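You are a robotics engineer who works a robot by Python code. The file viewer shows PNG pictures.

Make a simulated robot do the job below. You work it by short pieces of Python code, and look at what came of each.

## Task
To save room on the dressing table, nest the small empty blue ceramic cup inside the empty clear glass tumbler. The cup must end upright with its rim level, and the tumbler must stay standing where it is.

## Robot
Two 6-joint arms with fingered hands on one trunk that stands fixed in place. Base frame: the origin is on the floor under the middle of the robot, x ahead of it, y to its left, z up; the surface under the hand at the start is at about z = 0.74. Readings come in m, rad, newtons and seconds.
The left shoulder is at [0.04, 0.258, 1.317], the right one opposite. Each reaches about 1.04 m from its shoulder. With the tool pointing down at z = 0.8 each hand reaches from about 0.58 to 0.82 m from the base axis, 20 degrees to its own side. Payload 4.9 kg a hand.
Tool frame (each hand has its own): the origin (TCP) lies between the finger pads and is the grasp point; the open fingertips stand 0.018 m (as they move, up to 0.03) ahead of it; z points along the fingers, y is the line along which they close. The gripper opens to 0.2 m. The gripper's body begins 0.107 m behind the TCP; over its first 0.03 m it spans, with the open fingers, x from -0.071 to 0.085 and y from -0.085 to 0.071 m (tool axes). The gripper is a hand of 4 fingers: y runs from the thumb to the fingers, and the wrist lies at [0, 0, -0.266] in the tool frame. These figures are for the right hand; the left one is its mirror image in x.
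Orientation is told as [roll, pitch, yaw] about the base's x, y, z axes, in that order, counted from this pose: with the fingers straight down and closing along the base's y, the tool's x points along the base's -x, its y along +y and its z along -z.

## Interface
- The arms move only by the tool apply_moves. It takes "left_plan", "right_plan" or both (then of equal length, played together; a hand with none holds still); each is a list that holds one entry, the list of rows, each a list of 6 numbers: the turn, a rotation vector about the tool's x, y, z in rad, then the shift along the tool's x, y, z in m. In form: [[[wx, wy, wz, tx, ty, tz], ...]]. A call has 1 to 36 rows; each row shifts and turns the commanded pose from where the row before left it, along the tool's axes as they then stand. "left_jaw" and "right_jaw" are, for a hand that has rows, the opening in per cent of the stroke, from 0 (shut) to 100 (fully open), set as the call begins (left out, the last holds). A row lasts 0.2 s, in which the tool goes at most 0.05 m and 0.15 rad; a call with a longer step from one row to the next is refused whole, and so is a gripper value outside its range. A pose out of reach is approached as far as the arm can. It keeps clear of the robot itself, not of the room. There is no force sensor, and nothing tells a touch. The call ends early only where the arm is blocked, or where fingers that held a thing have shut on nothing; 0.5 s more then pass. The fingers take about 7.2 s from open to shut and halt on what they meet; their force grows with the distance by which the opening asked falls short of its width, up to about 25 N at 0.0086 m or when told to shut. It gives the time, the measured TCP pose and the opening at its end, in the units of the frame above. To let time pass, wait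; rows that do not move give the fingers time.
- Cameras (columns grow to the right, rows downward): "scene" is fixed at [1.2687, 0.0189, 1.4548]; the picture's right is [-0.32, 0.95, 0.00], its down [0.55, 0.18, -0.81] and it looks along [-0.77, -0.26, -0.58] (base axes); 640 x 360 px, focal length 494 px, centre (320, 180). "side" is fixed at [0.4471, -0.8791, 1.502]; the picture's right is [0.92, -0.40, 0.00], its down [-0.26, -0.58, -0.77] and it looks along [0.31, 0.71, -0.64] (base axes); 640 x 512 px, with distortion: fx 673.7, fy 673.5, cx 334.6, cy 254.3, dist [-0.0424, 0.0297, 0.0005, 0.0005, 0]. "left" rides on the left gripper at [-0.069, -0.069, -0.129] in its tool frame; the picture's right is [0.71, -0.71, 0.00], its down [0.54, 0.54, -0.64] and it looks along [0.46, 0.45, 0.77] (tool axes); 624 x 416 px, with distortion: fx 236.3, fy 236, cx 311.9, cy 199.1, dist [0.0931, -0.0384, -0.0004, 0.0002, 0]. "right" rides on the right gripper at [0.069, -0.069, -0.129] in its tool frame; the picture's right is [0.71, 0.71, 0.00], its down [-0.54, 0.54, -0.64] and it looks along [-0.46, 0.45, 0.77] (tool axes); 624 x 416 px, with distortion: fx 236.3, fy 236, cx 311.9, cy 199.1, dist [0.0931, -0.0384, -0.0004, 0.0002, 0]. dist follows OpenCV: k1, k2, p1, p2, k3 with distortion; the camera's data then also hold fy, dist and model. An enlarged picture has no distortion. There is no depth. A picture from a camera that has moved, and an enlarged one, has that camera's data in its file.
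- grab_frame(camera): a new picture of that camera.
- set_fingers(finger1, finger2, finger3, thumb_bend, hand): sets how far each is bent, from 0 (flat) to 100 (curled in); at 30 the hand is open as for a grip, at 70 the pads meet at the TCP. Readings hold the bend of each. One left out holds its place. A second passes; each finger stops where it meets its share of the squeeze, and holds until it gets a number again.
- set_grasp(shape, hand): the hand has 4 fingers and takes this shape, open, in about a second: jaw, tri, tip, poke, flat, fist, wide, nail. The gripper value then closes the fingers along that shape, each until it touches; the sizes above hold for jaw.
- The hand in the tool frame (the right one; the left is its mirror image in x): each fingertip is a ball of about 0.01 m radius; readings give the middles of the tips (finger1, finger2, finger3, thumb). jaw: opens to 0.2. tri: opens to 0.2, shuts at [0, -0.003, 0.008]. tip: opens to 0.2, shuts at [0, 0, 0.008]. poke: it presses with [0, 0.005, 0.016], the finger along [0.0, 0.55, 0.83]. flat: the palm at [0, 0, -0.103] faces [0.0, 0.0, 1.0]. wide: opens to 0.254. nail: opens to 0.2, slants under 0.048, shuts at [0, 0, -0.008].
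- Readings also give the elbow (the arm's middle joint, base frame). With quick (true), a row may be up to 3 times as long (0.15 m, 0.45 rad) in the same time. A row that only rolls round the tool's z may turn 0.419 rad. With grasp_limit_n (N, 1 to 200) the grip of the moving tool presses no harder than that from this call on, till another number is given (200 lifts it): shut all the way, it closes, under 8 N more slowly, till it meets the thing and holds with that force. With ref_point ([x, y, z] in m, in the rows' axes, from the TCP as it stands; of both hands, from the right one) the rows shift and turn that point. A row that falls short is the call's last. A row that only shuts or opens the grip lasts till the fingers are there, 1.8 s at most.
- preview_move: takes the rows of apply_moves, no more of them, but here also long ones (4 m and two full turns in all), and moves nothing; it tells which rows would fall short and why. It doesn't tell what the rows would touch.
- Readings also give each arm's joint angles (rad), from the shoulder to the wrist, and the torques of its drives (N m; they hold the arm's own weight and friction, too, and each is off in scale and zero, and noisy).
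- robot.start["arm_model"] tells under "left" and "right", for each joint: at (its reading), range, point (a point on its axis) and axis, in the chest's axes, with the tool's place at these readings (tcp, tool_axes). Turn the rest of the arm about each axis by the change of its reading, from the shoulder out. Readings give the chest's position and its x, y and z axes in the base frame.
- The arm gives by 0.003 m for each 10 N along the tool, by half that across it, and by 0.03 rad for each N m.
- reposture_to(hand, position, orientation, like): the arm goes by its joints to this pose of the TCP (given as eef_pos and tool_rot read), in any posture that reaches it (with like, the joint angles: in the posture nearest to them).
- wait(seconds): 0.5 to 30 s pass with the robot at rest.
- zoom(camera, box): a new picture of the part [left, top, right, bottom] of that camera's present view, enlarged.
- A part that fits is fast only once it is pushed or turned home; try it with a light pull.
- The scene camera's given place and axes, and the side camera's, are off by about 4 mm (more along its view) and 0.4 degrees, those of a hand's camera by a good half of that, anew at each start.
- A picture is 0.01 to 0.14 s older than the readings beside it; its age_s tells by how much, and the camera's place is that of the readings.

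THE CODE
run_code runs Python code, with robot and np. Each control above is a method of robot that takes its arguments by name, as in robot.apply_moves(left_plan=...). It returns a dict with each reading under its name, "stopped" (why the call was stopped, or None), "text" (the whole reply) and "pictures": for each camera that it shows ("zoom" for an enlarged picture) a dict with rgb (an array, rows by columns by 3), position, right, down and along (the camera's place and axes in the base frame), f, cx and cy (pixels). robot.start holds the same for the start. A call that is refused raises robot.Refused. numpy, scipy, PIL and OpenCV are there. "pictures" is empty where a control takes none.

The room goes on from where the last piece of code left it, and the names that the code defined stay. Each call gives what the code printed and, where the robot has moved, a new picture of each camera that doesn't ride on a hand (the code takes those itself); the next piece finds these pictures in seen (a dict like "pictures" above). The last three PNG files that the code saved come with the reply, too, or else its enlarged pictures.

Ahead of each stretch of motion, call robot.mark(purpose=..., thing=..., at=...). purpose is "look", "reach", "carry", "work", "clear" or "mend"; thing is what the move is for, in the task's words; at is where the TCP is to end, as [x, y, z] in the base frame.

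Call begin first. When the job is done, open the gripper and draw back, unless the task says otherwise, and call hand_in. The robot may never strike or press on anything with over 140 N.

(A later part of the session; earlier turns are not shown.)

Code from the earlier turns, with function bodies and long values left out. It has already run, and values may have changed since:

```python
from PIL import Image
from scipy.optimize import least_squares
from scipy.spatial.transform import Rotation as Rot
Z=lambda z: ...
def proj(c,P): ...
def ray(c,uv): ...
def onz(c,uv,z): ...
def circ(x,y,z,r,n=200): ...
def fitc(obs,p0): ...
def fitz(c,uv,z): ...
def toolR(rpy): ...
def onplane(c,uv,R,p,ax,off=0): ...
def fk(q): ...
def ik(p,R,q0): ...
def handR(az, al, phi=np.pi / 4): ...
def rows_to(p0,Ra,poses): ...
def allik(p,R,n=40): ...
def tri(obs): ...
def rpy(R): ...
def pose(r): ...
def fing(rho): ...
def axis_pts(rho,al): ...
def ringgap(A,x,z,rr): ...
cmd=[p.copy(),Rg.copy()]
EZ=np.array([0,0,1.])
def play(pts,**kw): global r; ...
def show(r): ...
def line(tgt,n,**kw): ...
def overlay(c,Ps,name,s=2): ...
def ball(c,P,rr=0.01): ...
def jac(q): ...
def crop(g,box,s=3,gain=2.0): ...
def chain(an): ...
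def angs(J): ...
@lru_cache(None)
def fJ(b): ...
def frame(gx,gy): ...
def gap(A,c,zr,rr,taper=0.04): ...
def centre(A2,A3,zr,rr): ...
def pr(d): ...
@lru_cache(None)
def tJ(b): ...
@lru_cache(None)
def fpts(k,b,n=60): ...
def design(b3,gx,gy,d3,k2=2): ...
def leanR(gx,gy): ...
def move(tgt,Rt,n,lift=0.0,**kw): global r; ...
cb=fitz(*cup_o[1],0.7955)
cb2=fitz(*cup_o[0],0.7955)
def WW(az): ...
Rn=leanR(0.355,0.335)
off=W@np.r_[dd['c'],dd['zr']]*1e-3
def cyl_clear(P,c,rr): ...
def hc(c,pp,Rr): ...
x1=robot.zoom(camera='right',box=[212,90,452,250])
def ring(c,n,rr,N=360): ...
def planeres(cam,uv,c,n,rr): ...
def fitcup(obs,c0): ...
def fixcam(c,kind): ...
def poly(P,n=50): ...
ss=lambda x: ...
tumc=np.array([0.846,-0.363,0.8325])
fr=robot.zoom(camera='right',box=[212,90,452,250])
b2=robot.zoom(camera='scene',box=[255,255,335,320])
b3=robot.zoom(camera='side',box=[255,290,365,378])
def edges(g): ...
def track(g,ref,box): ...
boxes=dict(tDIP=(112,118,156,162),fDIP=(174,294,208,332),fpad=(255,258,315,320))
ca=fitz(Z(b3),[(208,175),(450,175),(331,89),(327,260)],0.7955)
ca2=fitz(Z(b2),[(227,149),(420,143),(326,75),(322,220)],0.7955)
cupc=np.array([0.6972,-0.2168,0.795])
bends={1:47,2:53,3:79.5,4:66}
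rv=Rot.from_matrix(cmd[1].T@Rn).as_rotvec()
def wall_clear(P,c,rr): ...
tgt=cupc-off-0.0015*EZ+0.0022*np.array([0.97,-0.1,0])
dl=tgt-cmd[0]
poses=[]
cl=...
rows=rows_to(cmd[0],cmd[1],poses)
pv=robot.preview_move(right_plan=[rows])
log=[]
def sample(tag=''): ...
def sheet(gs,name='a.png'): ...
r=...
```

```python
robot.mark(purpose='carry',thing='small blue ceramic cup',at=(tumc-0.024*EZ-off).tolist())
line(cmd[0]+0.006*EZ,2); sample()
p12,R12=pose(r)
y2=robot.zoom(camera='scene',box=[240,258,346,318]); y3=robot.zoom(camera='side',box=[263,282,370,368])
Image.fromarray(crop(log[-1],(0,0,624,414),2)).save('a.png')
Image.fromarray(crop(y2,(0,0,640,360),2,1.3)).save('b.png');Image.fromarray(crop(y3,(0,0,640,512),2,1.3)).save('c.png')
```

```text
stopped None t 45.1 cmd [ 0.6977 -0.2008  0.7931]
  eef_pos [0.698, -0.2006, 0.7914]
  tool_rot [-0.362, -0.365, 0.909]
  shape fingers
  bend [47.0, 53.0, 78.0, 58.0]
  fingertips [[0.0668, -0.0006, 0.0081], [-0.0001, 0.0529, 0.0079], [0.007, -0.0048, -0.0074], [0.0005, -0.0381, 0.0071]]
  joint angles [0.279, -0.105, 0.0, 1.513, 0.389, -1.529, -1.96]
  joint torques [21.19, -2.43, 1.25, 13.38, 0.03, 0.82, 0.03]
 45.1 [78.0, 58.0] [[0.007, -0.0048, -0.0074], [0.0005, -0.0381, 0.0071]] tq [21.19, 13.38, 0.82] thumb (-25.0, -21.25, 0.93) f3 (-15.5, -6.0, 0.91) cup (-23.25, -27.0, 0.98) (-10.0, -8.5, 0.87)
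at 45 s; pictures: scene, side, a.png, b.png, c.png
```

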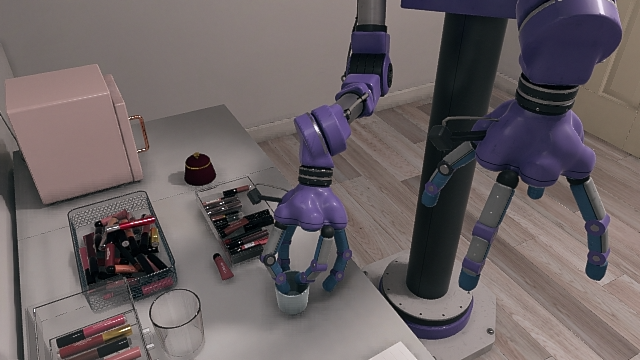

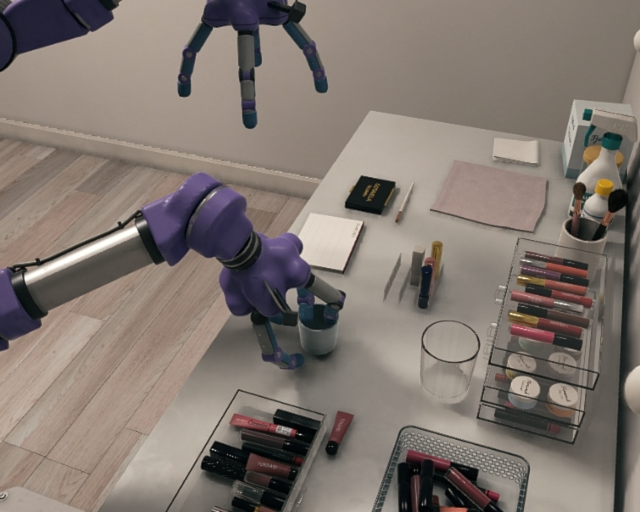

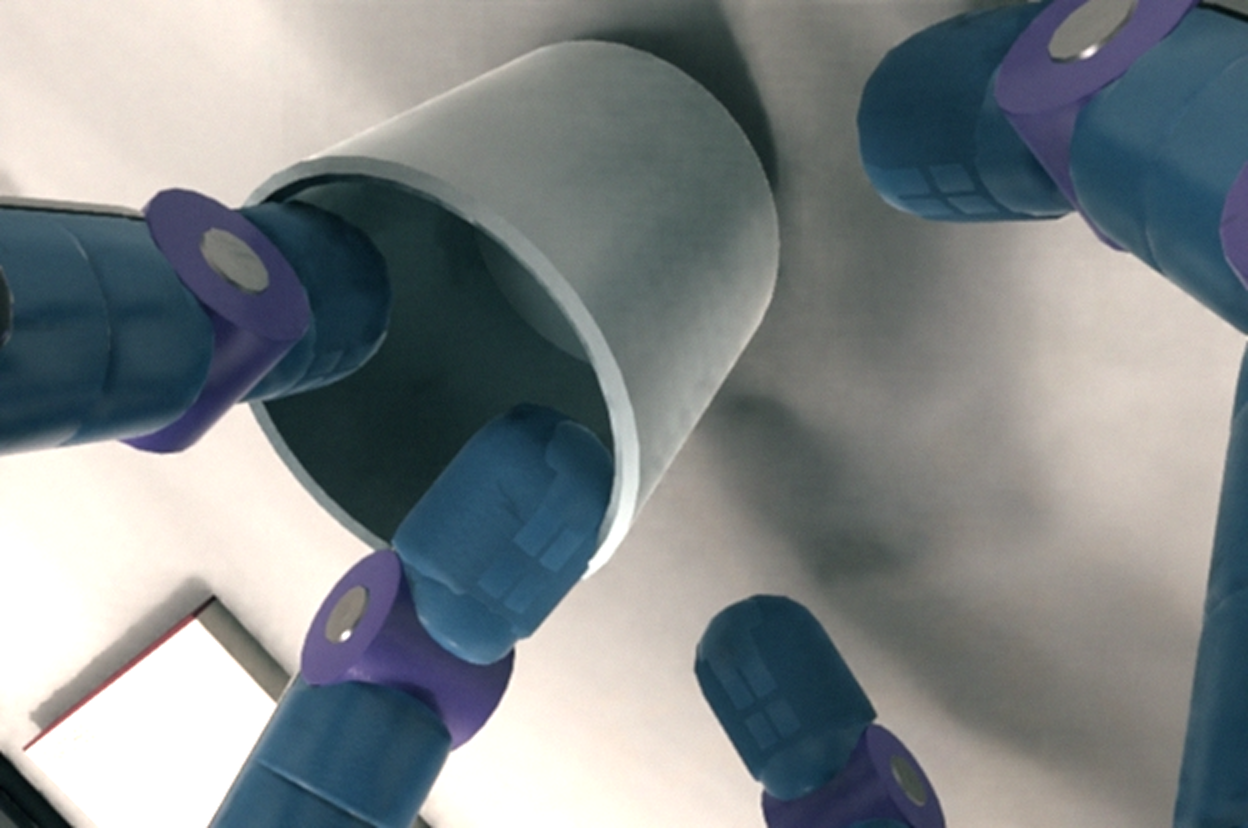

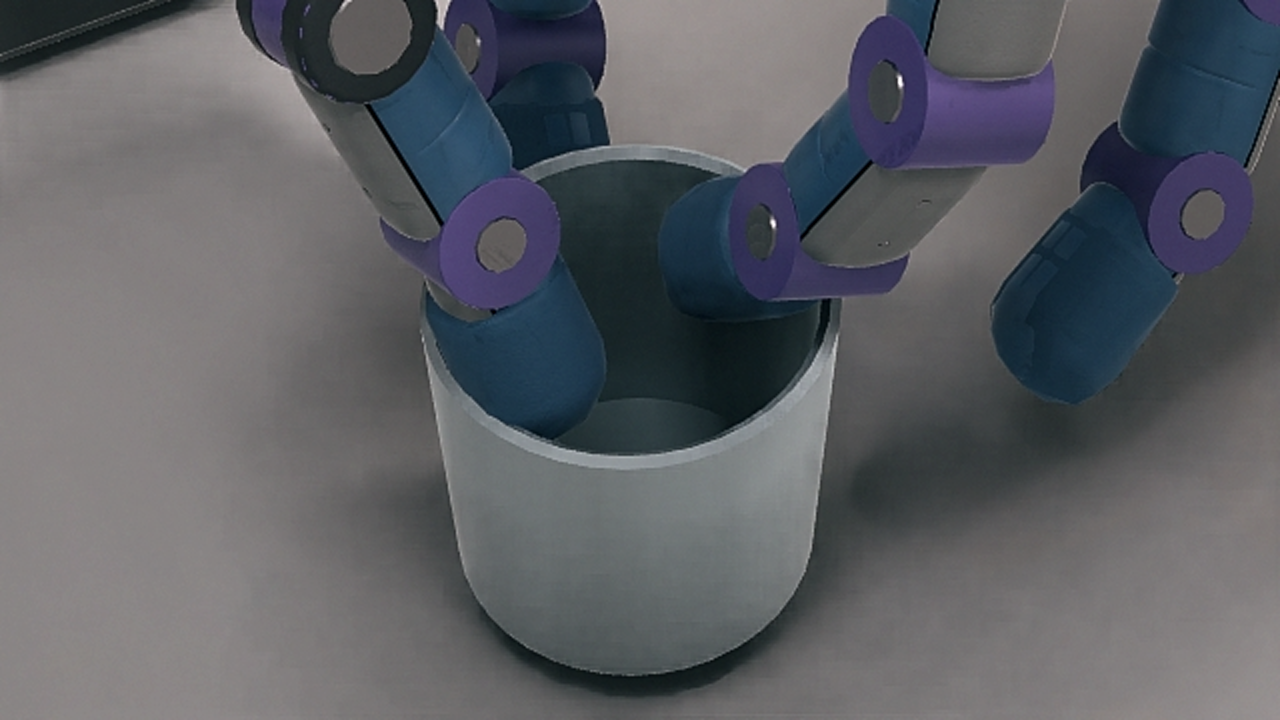

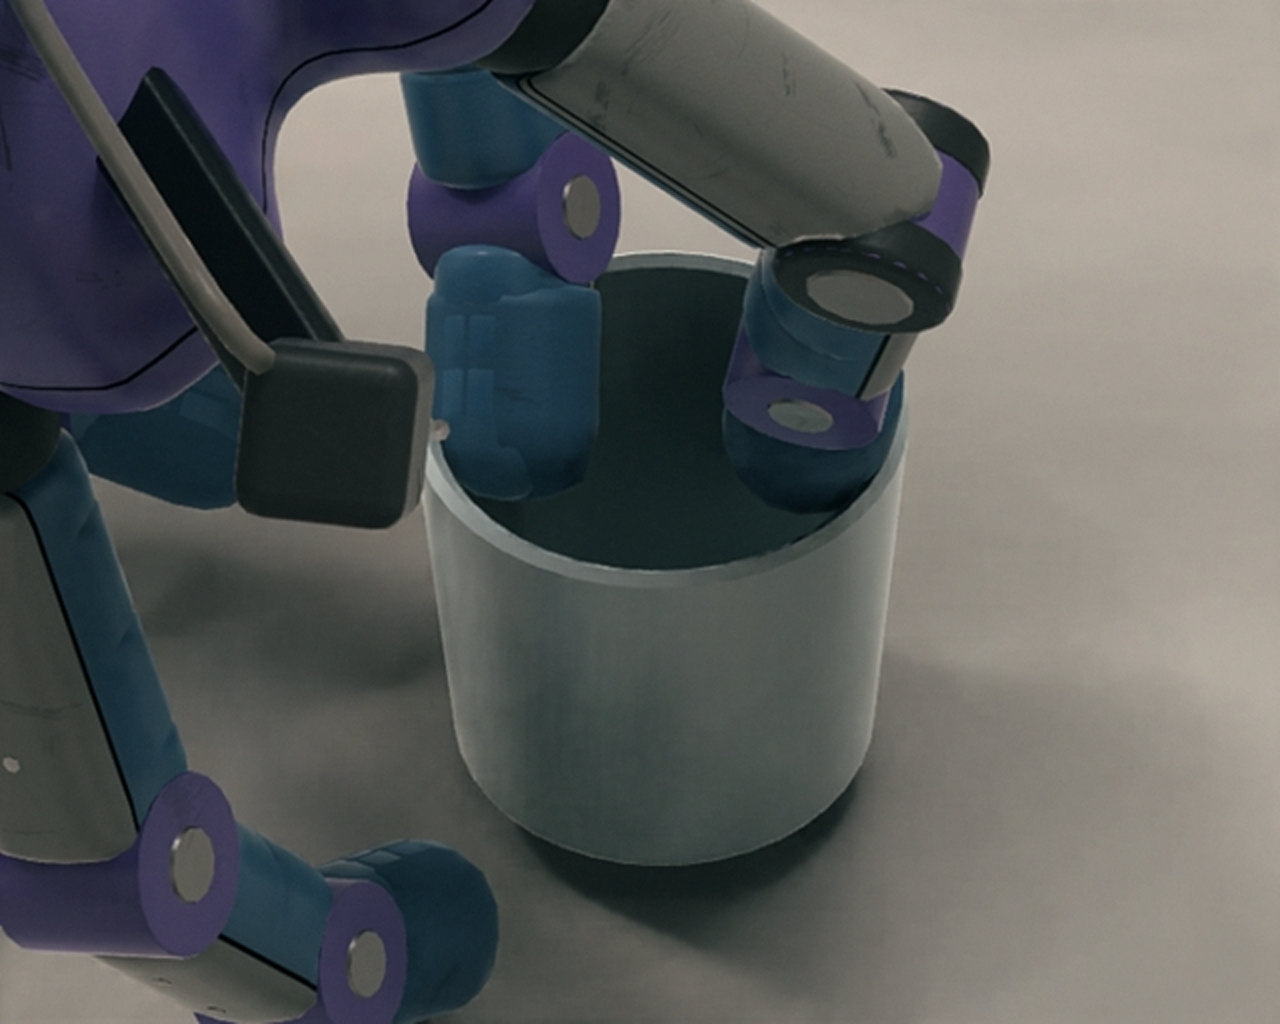

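```python
ref=log[-1]
line(cmd[0]+np.array([0.068,-0.072,0.001]),9); g=sample()
print('slip',track(g,ref,(205,75,320,205)),track(g,ref,(150,285,200,335)))
p13,R13=pose(r)
y2=robot.zoom(camera='scene',box=[135,255,305,360]); y3=robot.zoom(camera='side',box=[320,280,490,416])
Image.fromarray(crop(log[-1],(0,0,624,414),2)).save('a.png')
Image.fromarray(crop(y2,(0,0,640,360),2,1.3)).save('b.png');Image.fromarray(crop(y3,(0,0,640,512),2,1.3)).save('c.png')
```

```text
stopped None t 47.2 cmd [ 0.7657 -0.2728  0.7941]
  eef_pos [0.767, -0.274, 0.7945]
  tool_rot [-0.367, -0.36, 0.909]
  shape fingers
  bend [47.0, 53.0, 78.0, 58.0]
  fingertips [[0.0668, -0.0006, 0.0081], [-0.0001, 0.0529, 0.0079], [0.007, -0.0048, -0.0074], [0.0005, -0.0381, 0.0071]]
  joint angles [0.473, 0.051, 0.0, 1.246, 0.508, -1.435, -2.025]
  joint torques [24.28, 1.3, 0.62, 13.7, 0.05, 1.04, 0.03]
 47.2 [78.0, 58.0] [[0.007, -0.0048, -0.0074], [0.0005, -0.0381, 0.0071]] tq [24.28, 13.7, 1.04] thumb (-25.0, -21.5, 0.94) f3 (-15.5, -5.75, 0.93) cup (-22.75, -25.75, 0.98) (-11.75, -9.75, 0.87)
slip (0.0, 0.5, 0.99) (0.25, -0.25, 0.94)
at 47 s; pictures: scene, side, a.png, b.png, c.png
```

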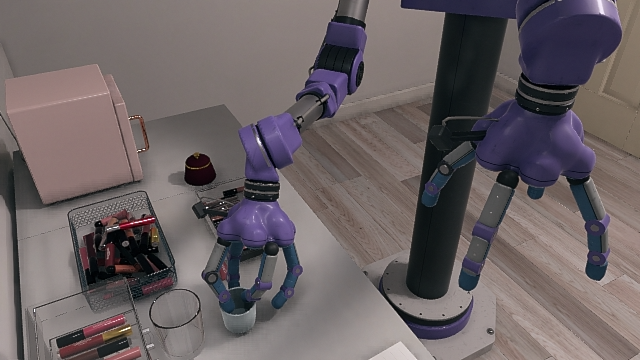

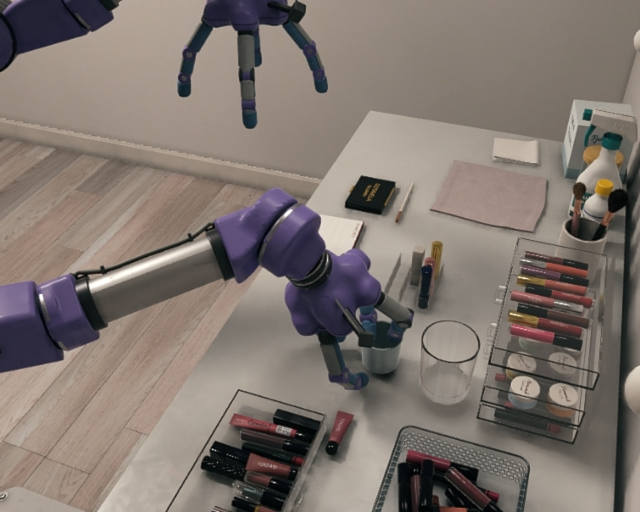

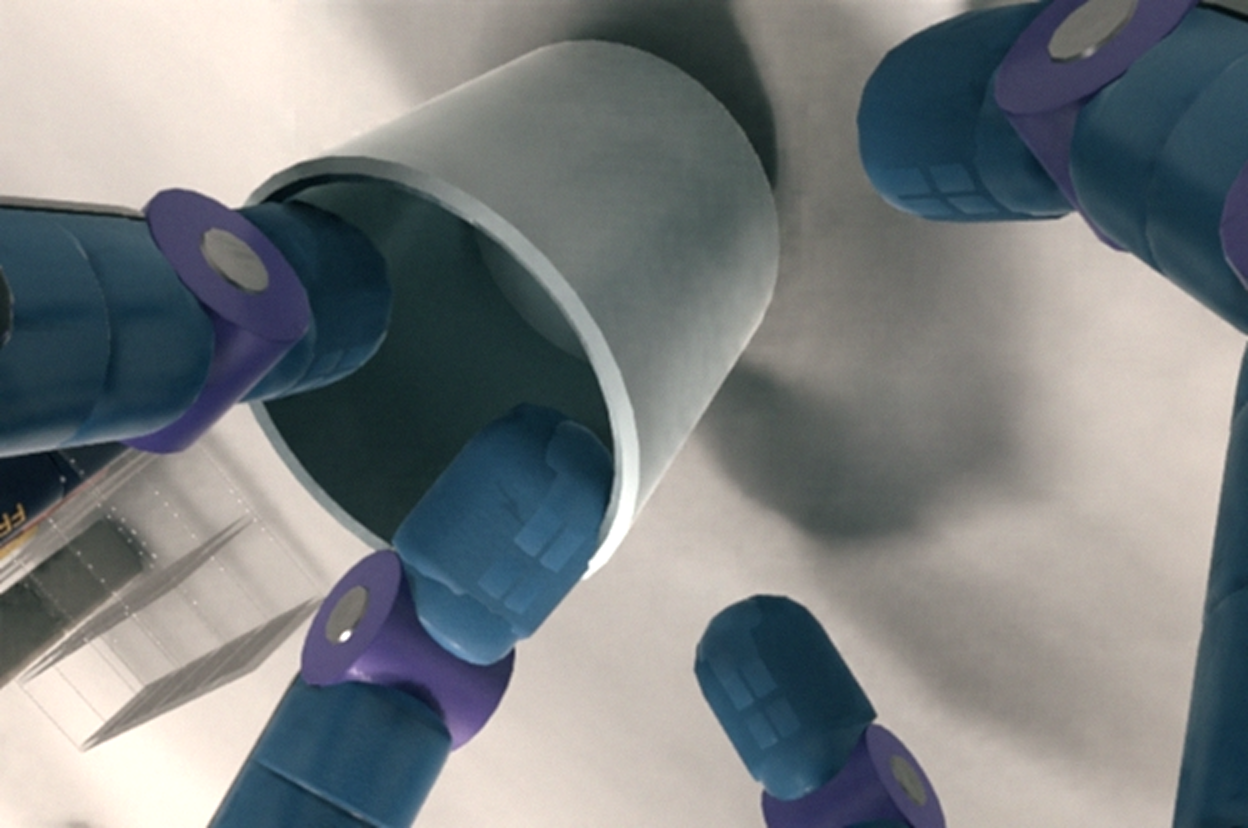

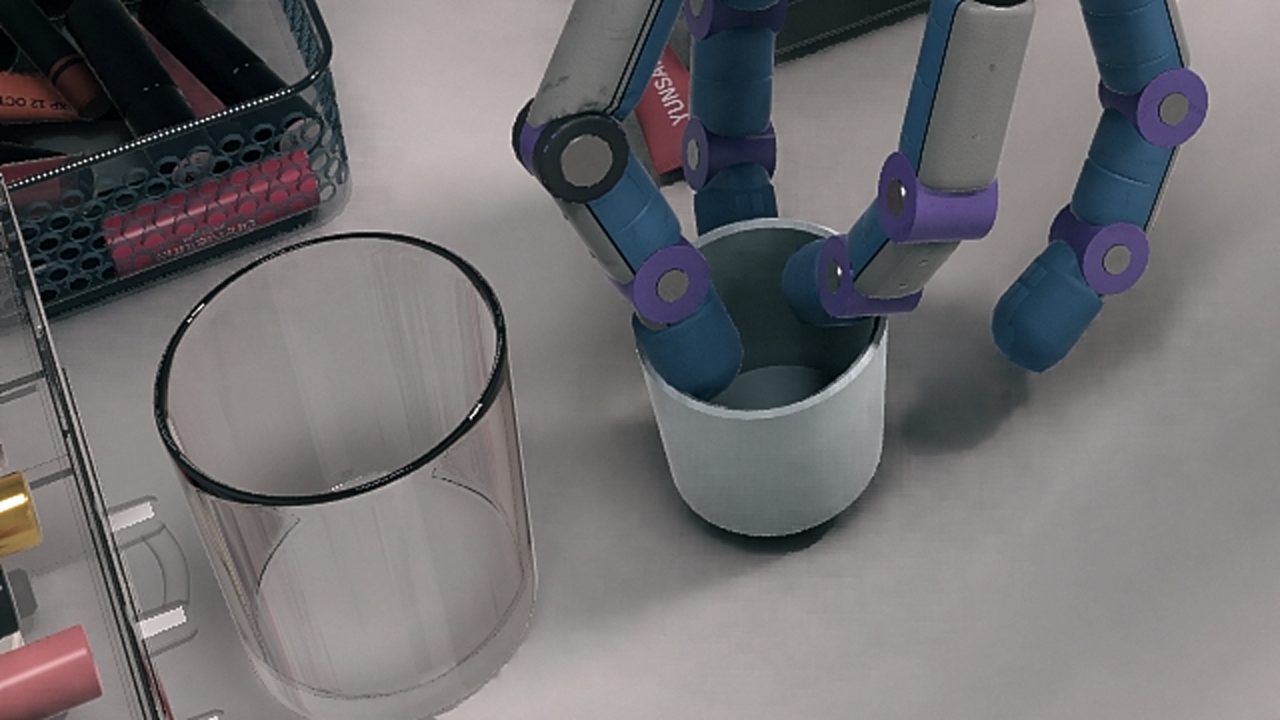

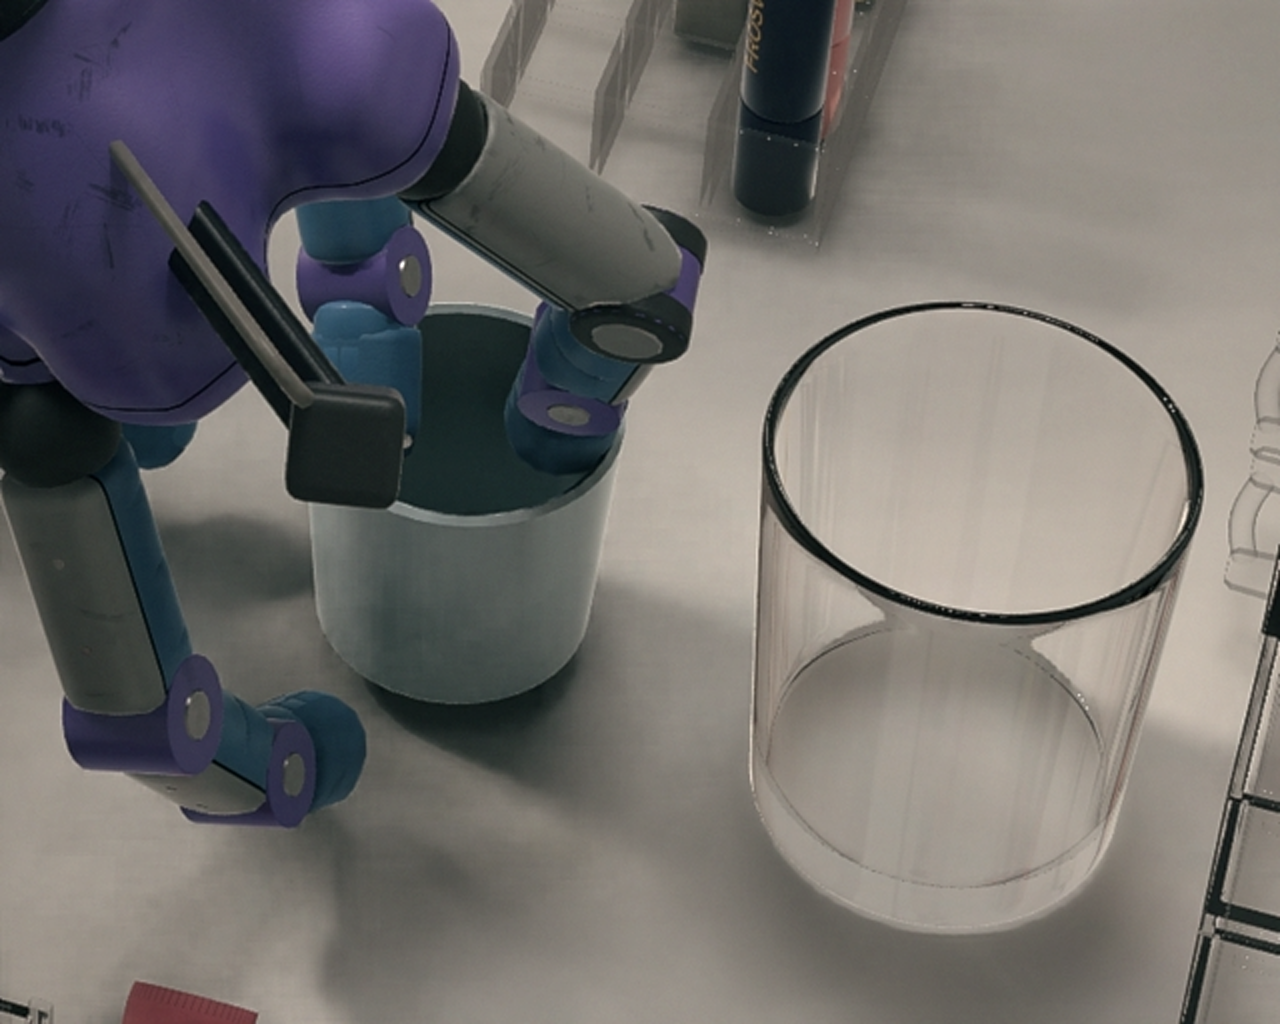

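```python
cs_=np.array([(470,301),(626,420),(460,526),(385,510),(560,503),(610,460),(530,315),(425,308)])/2
cc_=np.array([(775,218),(634,325),(888,320),(755,418),(680,397),(840,388),(700,235),(835,232)])/2
ts_=np.array([(965,301),(762,450),(1205,480),(1000,624),(850,577),(830,335),(1150,375),(1150,592)])/2
tc_=np.array([(365,231),(154,405),(508,335),(300,505),(215,285),(455,440),(470,262)])/2
cf=fitc([(Z(y3),cs_),(Z(y2),cc_)],[0.78,-0.29,0.8,0.03]); tf=fitc([(Z(y3),ts_),(Z(y2),tc_)],[0.846,-0.364,0.83,0.04]); print(cf,tf); D=tf[0][:3]-cf[0][:3]; print('D',D)
rimh=np.array([(245,203),(290,166),(345,155),(440,179),(520,235),(595,330),(637,445),(628,530),(590,578),(262,430),(320,505)])/2
baseh=np.array([(590,40),(660,55),(740,125),(779,240)])/2
cc,cn,e=fitcup([(hc(Z(log[-1]),*cmd),rimh,baseh,1)],cf[0][:3]); print(cc,cn,e,'D',tumc-cc)
print(fitcup([(Z(y3),cs_,np.array([(450,703),(360,677),(545,680)])/2,1),(Z(y2),cc_,np.array([(770,537),(700,515),(850,508)])/2,1)],cf[0][:3]))
# floor of the tumbler
fs=np.array([(770,745),(1102,750),(945,887),(820,840),(1050,855),(800,675),(1070,680)])/2
fc=np.array([(259,595),(512,560),(380,698),(300,678),(480,495),(490,645)])/2
print('floor',fitc([(Z(y3),fs),(Z(y2),fc)],[0.846,-0.364,0.75,0.03]))
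TH=poly(np.array([[0,-0.0375,0.0071],[0,-0.050,-0.0165],[0,-0.075,-0.048]]))
F3=poly(np.array([[0.007,-0.0046,-0.007],[-0.016,-0.004,-0.020],[-0.044,-0.0027,-0.0475]]))
offc=cc-cmd[0]; A2=TH@Rn.T-offc; A3=F3@Rn.T-offc; c_,g_=centre(A2,A3,0,0.0278); print('off',offc,c_,g_,A2[0],A3[0])
for h in (0.018,0.022,0.026,0.03):
    print(h,[round(gap(A,c_,h,0.0375)[0]*1e3,1) for A in (A2,A3)],centre(A2,A3,h,0.0375))
```

```text
(array([ 0.77919496, -0.29106742,  0.79892248,  0.03041967]), np.float64(0.0019524793011623381)) (array([ 0.84613746, -0.36506228,  0.82942325,  0.03990024]), np.float64(0.0012245421928396075))
D [ 0.0669425  -0.07399486  0.03050077]
[ 0.77926318 -0.28817326  0.79956061] [0.01162273 0.02557601 0.99960531] 0.0006277885164158344 D [ 0.06673682 -0.07482674  0.03293939]
(array([ 0.77922683, -0.29079053,  0.79927726]), array([0.01653221, 0.03614197, 0.99920991]), np.float64(0.00166874735399836))
floor (array([ 0.84679297, -0.36446557,  0.74674925,  0.0316645 ]), np.float64(0.002975829944334072))
off [ 0.01358957 -0.01539937  0.00546061] [-0.00137449 -0.00063011] -0.0007494208940257309 [ 0.0146173  -0.00951068  0.00090513] [-0.01796455  0.00683565 -0.00029513]
0.018 [np.float64(6.2), np.float64(-0.0)] (array([0.00062665, 0.00430892]), np.float64(0.0032441271208392495))
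0.022 [np.float64(5.1), np.float64(-2.0)] (array([0.00026113, 0.00453191]), np.float64(0.0017120044025895897))
0.026 [np.float64(3.5), np.float64(-3.9)] (array([0.00040184, 0.00469925]), np.float64(-8.701142230395191e-05))
0.03 [np.float64(1.8), np.float64(-5.9)] (array([0.00051902, 0.00485165]), np.float64(-0.0019096326277439537))
at 47 s; pictures: none, as the robot has not moved
```

```python
cc=np.array([0.7790,-0.2885,0.7998]); cn=np.array([0.013,0.03,1.]); cn/=np.linalg.norm(cn)
cT=Rn.T@(cc-cmd[0]); nT=Rn.T@cn
tumc=cc+np.array([0.0669,-0.0742,0.031]); print(tumc)
Rc=Rot.from_rotvec(np.radians([3.0,-0.7,0])).as_matrix()@Rn; offc=Rc@cT
shift=np.array([-0.0005,-0.002,0])
tgt=tumc+shift+0.002*EZ-offc
robot.mark(purpose='carry',thing='small blue ceramic cup',at=(tgt-0.029*EZ).tolist())
rv=Rot.from_matrix(cmd[1].T@Rc).as_rotvec(); dl=tgt-cmd[0]; up=0.100; poses=[]
for i in range(1,28):
    hx=ss((i-7)/12); z=up*ss(i/12)+(dl[2]-up)*ss((i-17)/10)
    poses.append((cmd[0]+np.array([dl[0]*hx,dl[1]*hx,z]),cmd[1]@Rot.from_rotvec(rv*ss(i/18)).as_matrix()))
CP=np.vstack([ring(cT-d_*nT,nT,0.0308-0.003*d_/0.056,60) for d_ in np.linspace(0,0.056,15)])
parts=[(CP,0),(TH,0.0113),(F3,0.0113),(fpts(1,47),0.0113),(fpts(2,53),0.0113)]
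cl=np.array([[wall_clear(pp+P@Rr.T,tumc,0.0385)+0.0113-rr for P,rr in parts] for pp,Rr in poses]); print((cl.min(0)*1e3).round(1),(cl[:,0]*1e3).round(0))
assert cl.min()>0.003
rows=rows_to(cmd[0],cmd[1],poses)
pv=robot.preview_move(right_plan=[rows+rows_to(tgt,Rc,[(tgt-0.032*EZ,Rc)])]); print(pv['text']); assert 'every row is in reach' in pv['text']
r=robot.apply_moves(right_plan=[rows]); cmd[0],cmd[1]=poses[-1]; show(r); g=sample()
p14,R14=pose(r)
def views():
    global y1,y2,y3
    y1=robot.zoom(camera='right',box=[212,80,452,240]); y2=robot.zoom(camera='scene',box=[105,272,255,360]); y3=robot.zoom(camera='side',box=[385,300,515,404])
    Image.fromarray(crop(y1,(0,0,624,414),2,1.7)).save('a.png')
    Image.fromarray(crop(y2,(0,0,640,360),2,1.3)).save('b.png');Image.fromarray(crop(y3,(0,0,640,512),2,1.3)).save('c.png')
views()
```

```text
[ 0.8459 -0.3627  0.8308]
[ 4.3  7.6  6.8  7.5 16.1] [29. 29. 29. 29. 29. 30. 31. 29. 24. 17. 11. 11. 11. 11. 11. 11. 12. 12.
  9.  8.  7.  7.  6.  5.  5.  4.  4.]
every row is in reach
right fingertips at the last pose, as now bent (base frame): [[0.798, -0.396, 0.762], [0.802, -0.312, 0.773], [0.827, -0.357, 0.8], [0.861, -0.374, 0.801]]
stopped None t 52.9 cmd [ 0.8321 -0.3487  0.8278]
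  eef_pos [0.8335, -0.3475, 0.827]
  tool_rot [-0.343, -0.408, 0.902]
  shape fingers
  bend [47.0, 53.0, 78.0, 58.0]
  fingertips [[0.0668, -0.0006, 0.0081], [-0.0001, 0.0529, 0.0079], [0.007, -0.0048, -0.0074], [0.0005, -0.0381, 0.0071]]
  joint angles [0.71, 0.178, 0.0, 0.927, 0.663, -1.342, -2.155]
  joint torques [29.05, 3.53, 0.69, 13.88, 0.08, 1.1, 0.02]
 52.9 [78.0, 58.0] [[0.007, -0.0048, -0.0074], [0.0005, -0.0381, 0.0071]] tq [29.05, 13.88, 1.1] thumb (-24.75, -21.0, 0.91) f3 (-15.75, -5.0, 0.92) cup (-22.5, -23.5, 0.86) (70.0, -18.0, 0.47)
at 53 s; pictures: scene, side, a.png, b.png, c.png
```

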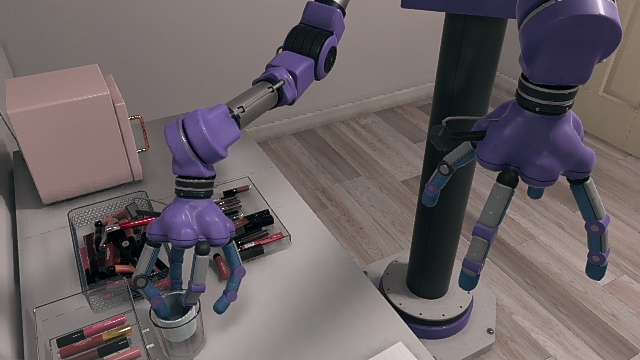

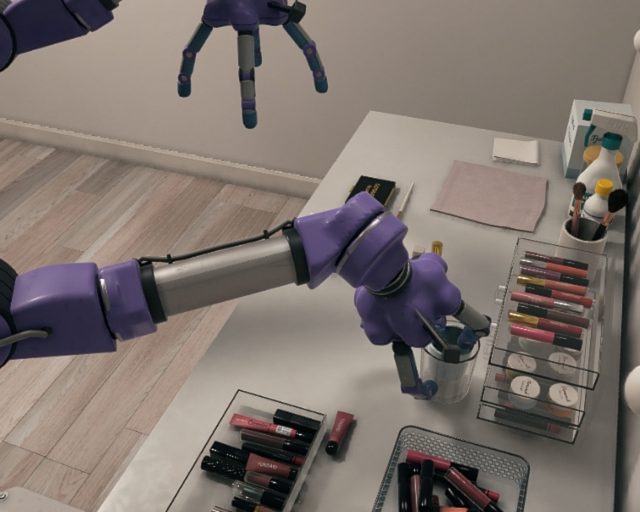

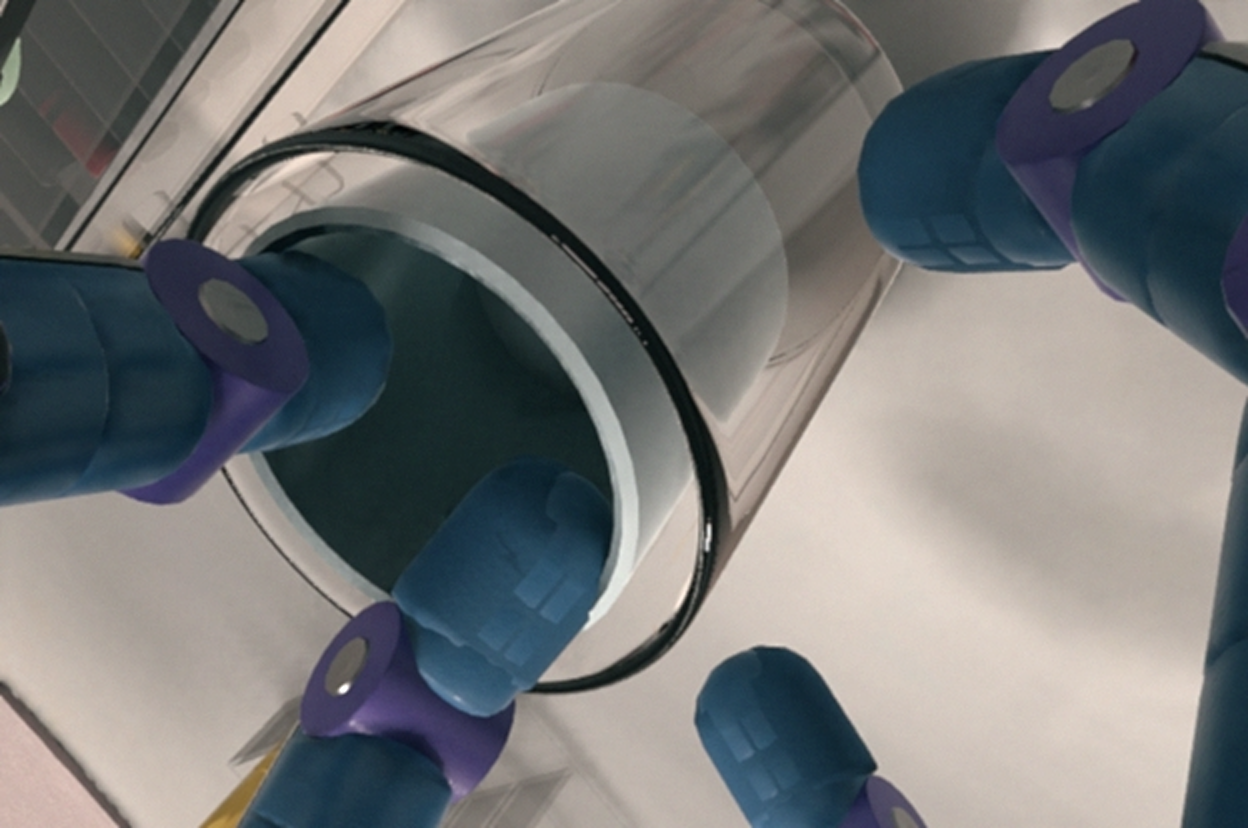

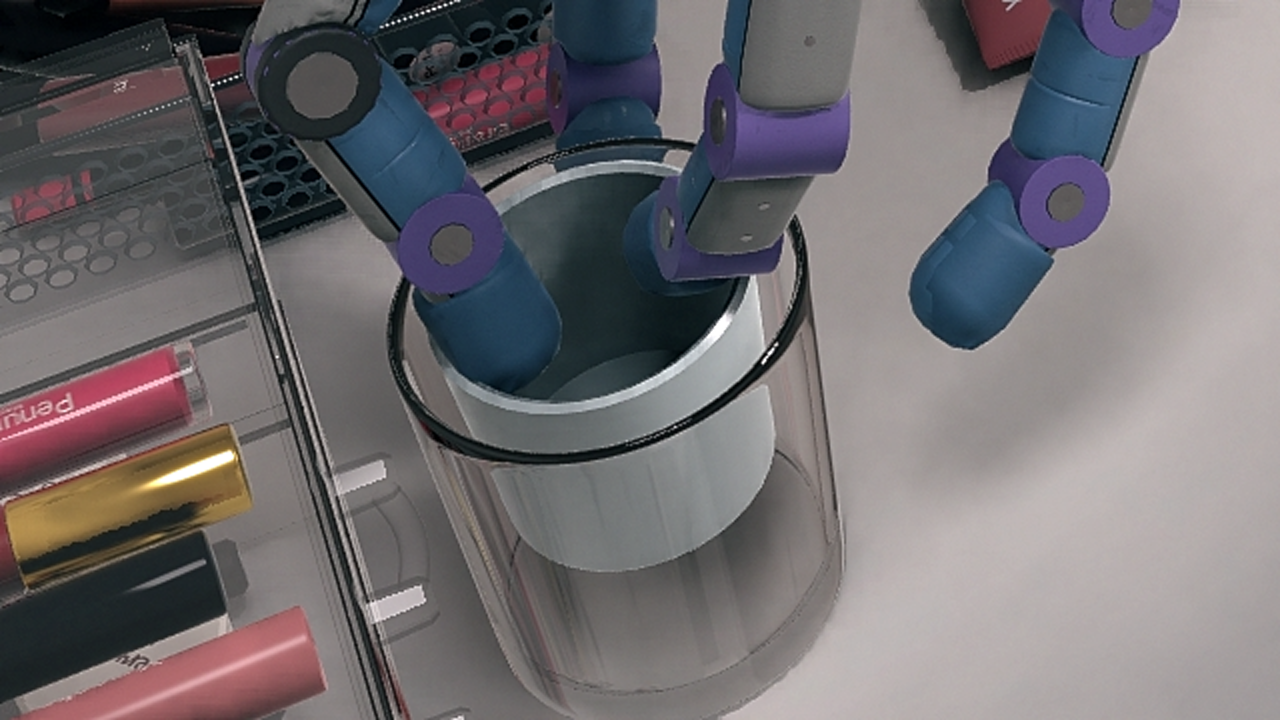

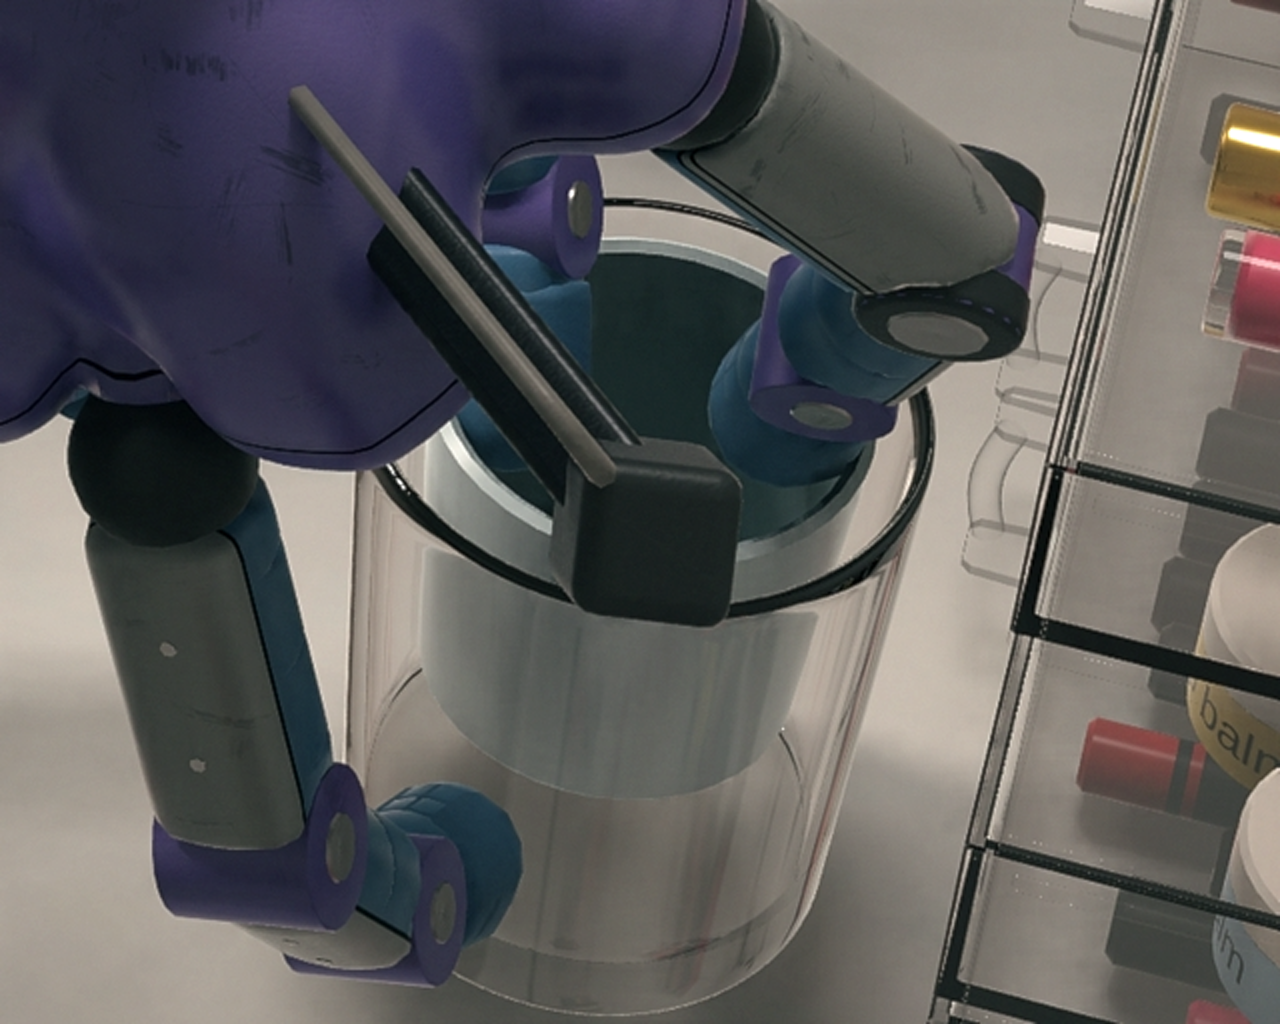

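```python
H=hc(Z(y1),*cmd)
ch=np.array([(250,250),(290,218),(345,206),(440,229),(520,283),(595,378),(637,495),(628,580),(592,628),(252,460),(320,555)])/2
th=np.array([(187,235),(240,160),(370,121),(500,175),(620,283),(700,410),(728,520),(690,628),(570,694),(225,475),(300,573)])/2
cs_=np.array([(625,236),(720,250),(770,277),(438,432),(490,503),(545,540),(750,557),(820,528),(870,465)])/2
ts_=np.array([(625,198),(720,211),(936,440),(385,490),(480,570),(560,601),(750,616),(850,589)])/2
cc_=np.array([(630,159),(540,180),(505,204),(757,285),(700,360),(560,415),(470,393),(432,345)])/2
tc_=np.array([(640,138),(520,165),(387,335),(808,265),(730,402),(540,464),(440,441)])/2
for obsC,obsT in (([(Z(y3),cs_),(Z(y2),cc_)],[(Z(y3),ts_),(Z(y2),tc_)]),([(Z(y3),cs_),(Z(y2),cc_),(H,ch)],[(Z(y3),ts_),(Z(y2),tc_),(H,th)])):
    cf=fitc(obsC,[0.846,-0.364,0.83,0.03]); tf=fitc(obsT,[0.846,-0.364,0.83,0.04]); print(cf,tf,'cup-tumbler',cf[0][:3]-tf[0][:3])
def fitr(c,uv,rr):
    return least_squares(lambda x:planeres(c,uv,x,EZ,rr),[0.846,-0.364,0.83]).x
tH=fitr(H,th,0.0399); print(fitr(H,ch,0.0306),tH)
A2=cmd[0]+TH@Rc.T; A3=cmd[0]+F3@Rc.T
for dz in (0.02,0.024,0.028,0.031):
    print(dz,[round(gap(A,tumc[:2],tumc[2]+dz,0.0375)[0]*1e3,1) for A in (A2,A3)],centre(A2-tumc,A3-tumc,dz,0.0375))
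```

```text
(array([ 0.84576702, -0.36582504,  0.83129611,  0.03120364]), np.float64(0.0013025204012076658)) (array([ 0.84626062, -0.36497894,  0.82900021,  0.04027249]), np.float64(0.0017609496892267082)) cup-tumbler [-0.0004936  -0.00084611  0.0022959 ]
(array([ 0.84572377, -0.36509331,  0.831931  ,  0.03112212]), np.float64(0.0019290516235046448)) (array([ 0.84604996, -0.3640202 ,  0.8297306 ,  0.04040683]), np.float64(0.0023497850510354468)) cup-tumbler [-0.00032619 -0.00107311  0.0022004 ]
[ 0.84448641 -0.36570698  0.83397096] [ 0.84480485 -0.36414241  0.83152494]
0.02 [np.float64(4.2), np.float64(2.6)] (array([-0.00020255,  0.00083516]), np.float64(0.0033628010603739857))
0.024 [np.float64(2.5), np.float64(0.9)] (array([-0.00044318,  0.00074457]), np.float64(0.0016960645586659754))
0.028 [np.float64(0.6), np.float64(-0.8)] (array([-0.00033685,  0.00069439]), np.float64(-0.00010326508964600065))
0.031 [np.float64(-0.8), np.float64(-2.1)] (array([-0.0002777 ,  0.00064333]), np.float64(-0.0014619301554344918))
at 53 s; pictures: none, as the robot has not moved
```

```python
p0=cmd[0].copy()
play([p0+np.array([0,-0.0016*ss(i/4),-0.026*ss(i/9)]) for i in range(1,10)]); g=sample()
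views()
```

```text
stopped None t 55.0 cmd [ 0.8321 -0.3503  0.8018]
  eef_pos [0.8332, -0.3509, 0.805]
  tool_rot [-0.35, -0.411, 0.901]
  shape fingers
  bend [47.0, 53.0, 78.0, 58.0]
  fingertips [[0.0668, -0.0006, 0.0081], [-0.0001, 0.0529, 0.0079], [0.007, -0.0048, -0.0074], [-0.0002, -0.0367, 0.0072]]
  joint angles [0.712, 0.175, 0.0, 0.869, 0.644, -1.267, -2.199]
  joint torques [24.78, 3.19, 0.95, 10.56, -0.08, 0.52, 0.05]
 55.0 [78.0, 58.0] [[0.007, -0.0048, -0.0074], [-0.0002, -0.0367, 0.0072]] tq [24.78, 10.56, 0.52] thumb (-24.25, -20.5, 0.92) f3 (-15.75, -5.25, 0.94) cup (-19.75, -28.25, 0.9) (-3.0, -14.25, 0.59)
at 55 s; pictures: scene, side, a.png, b.png, c.png
```

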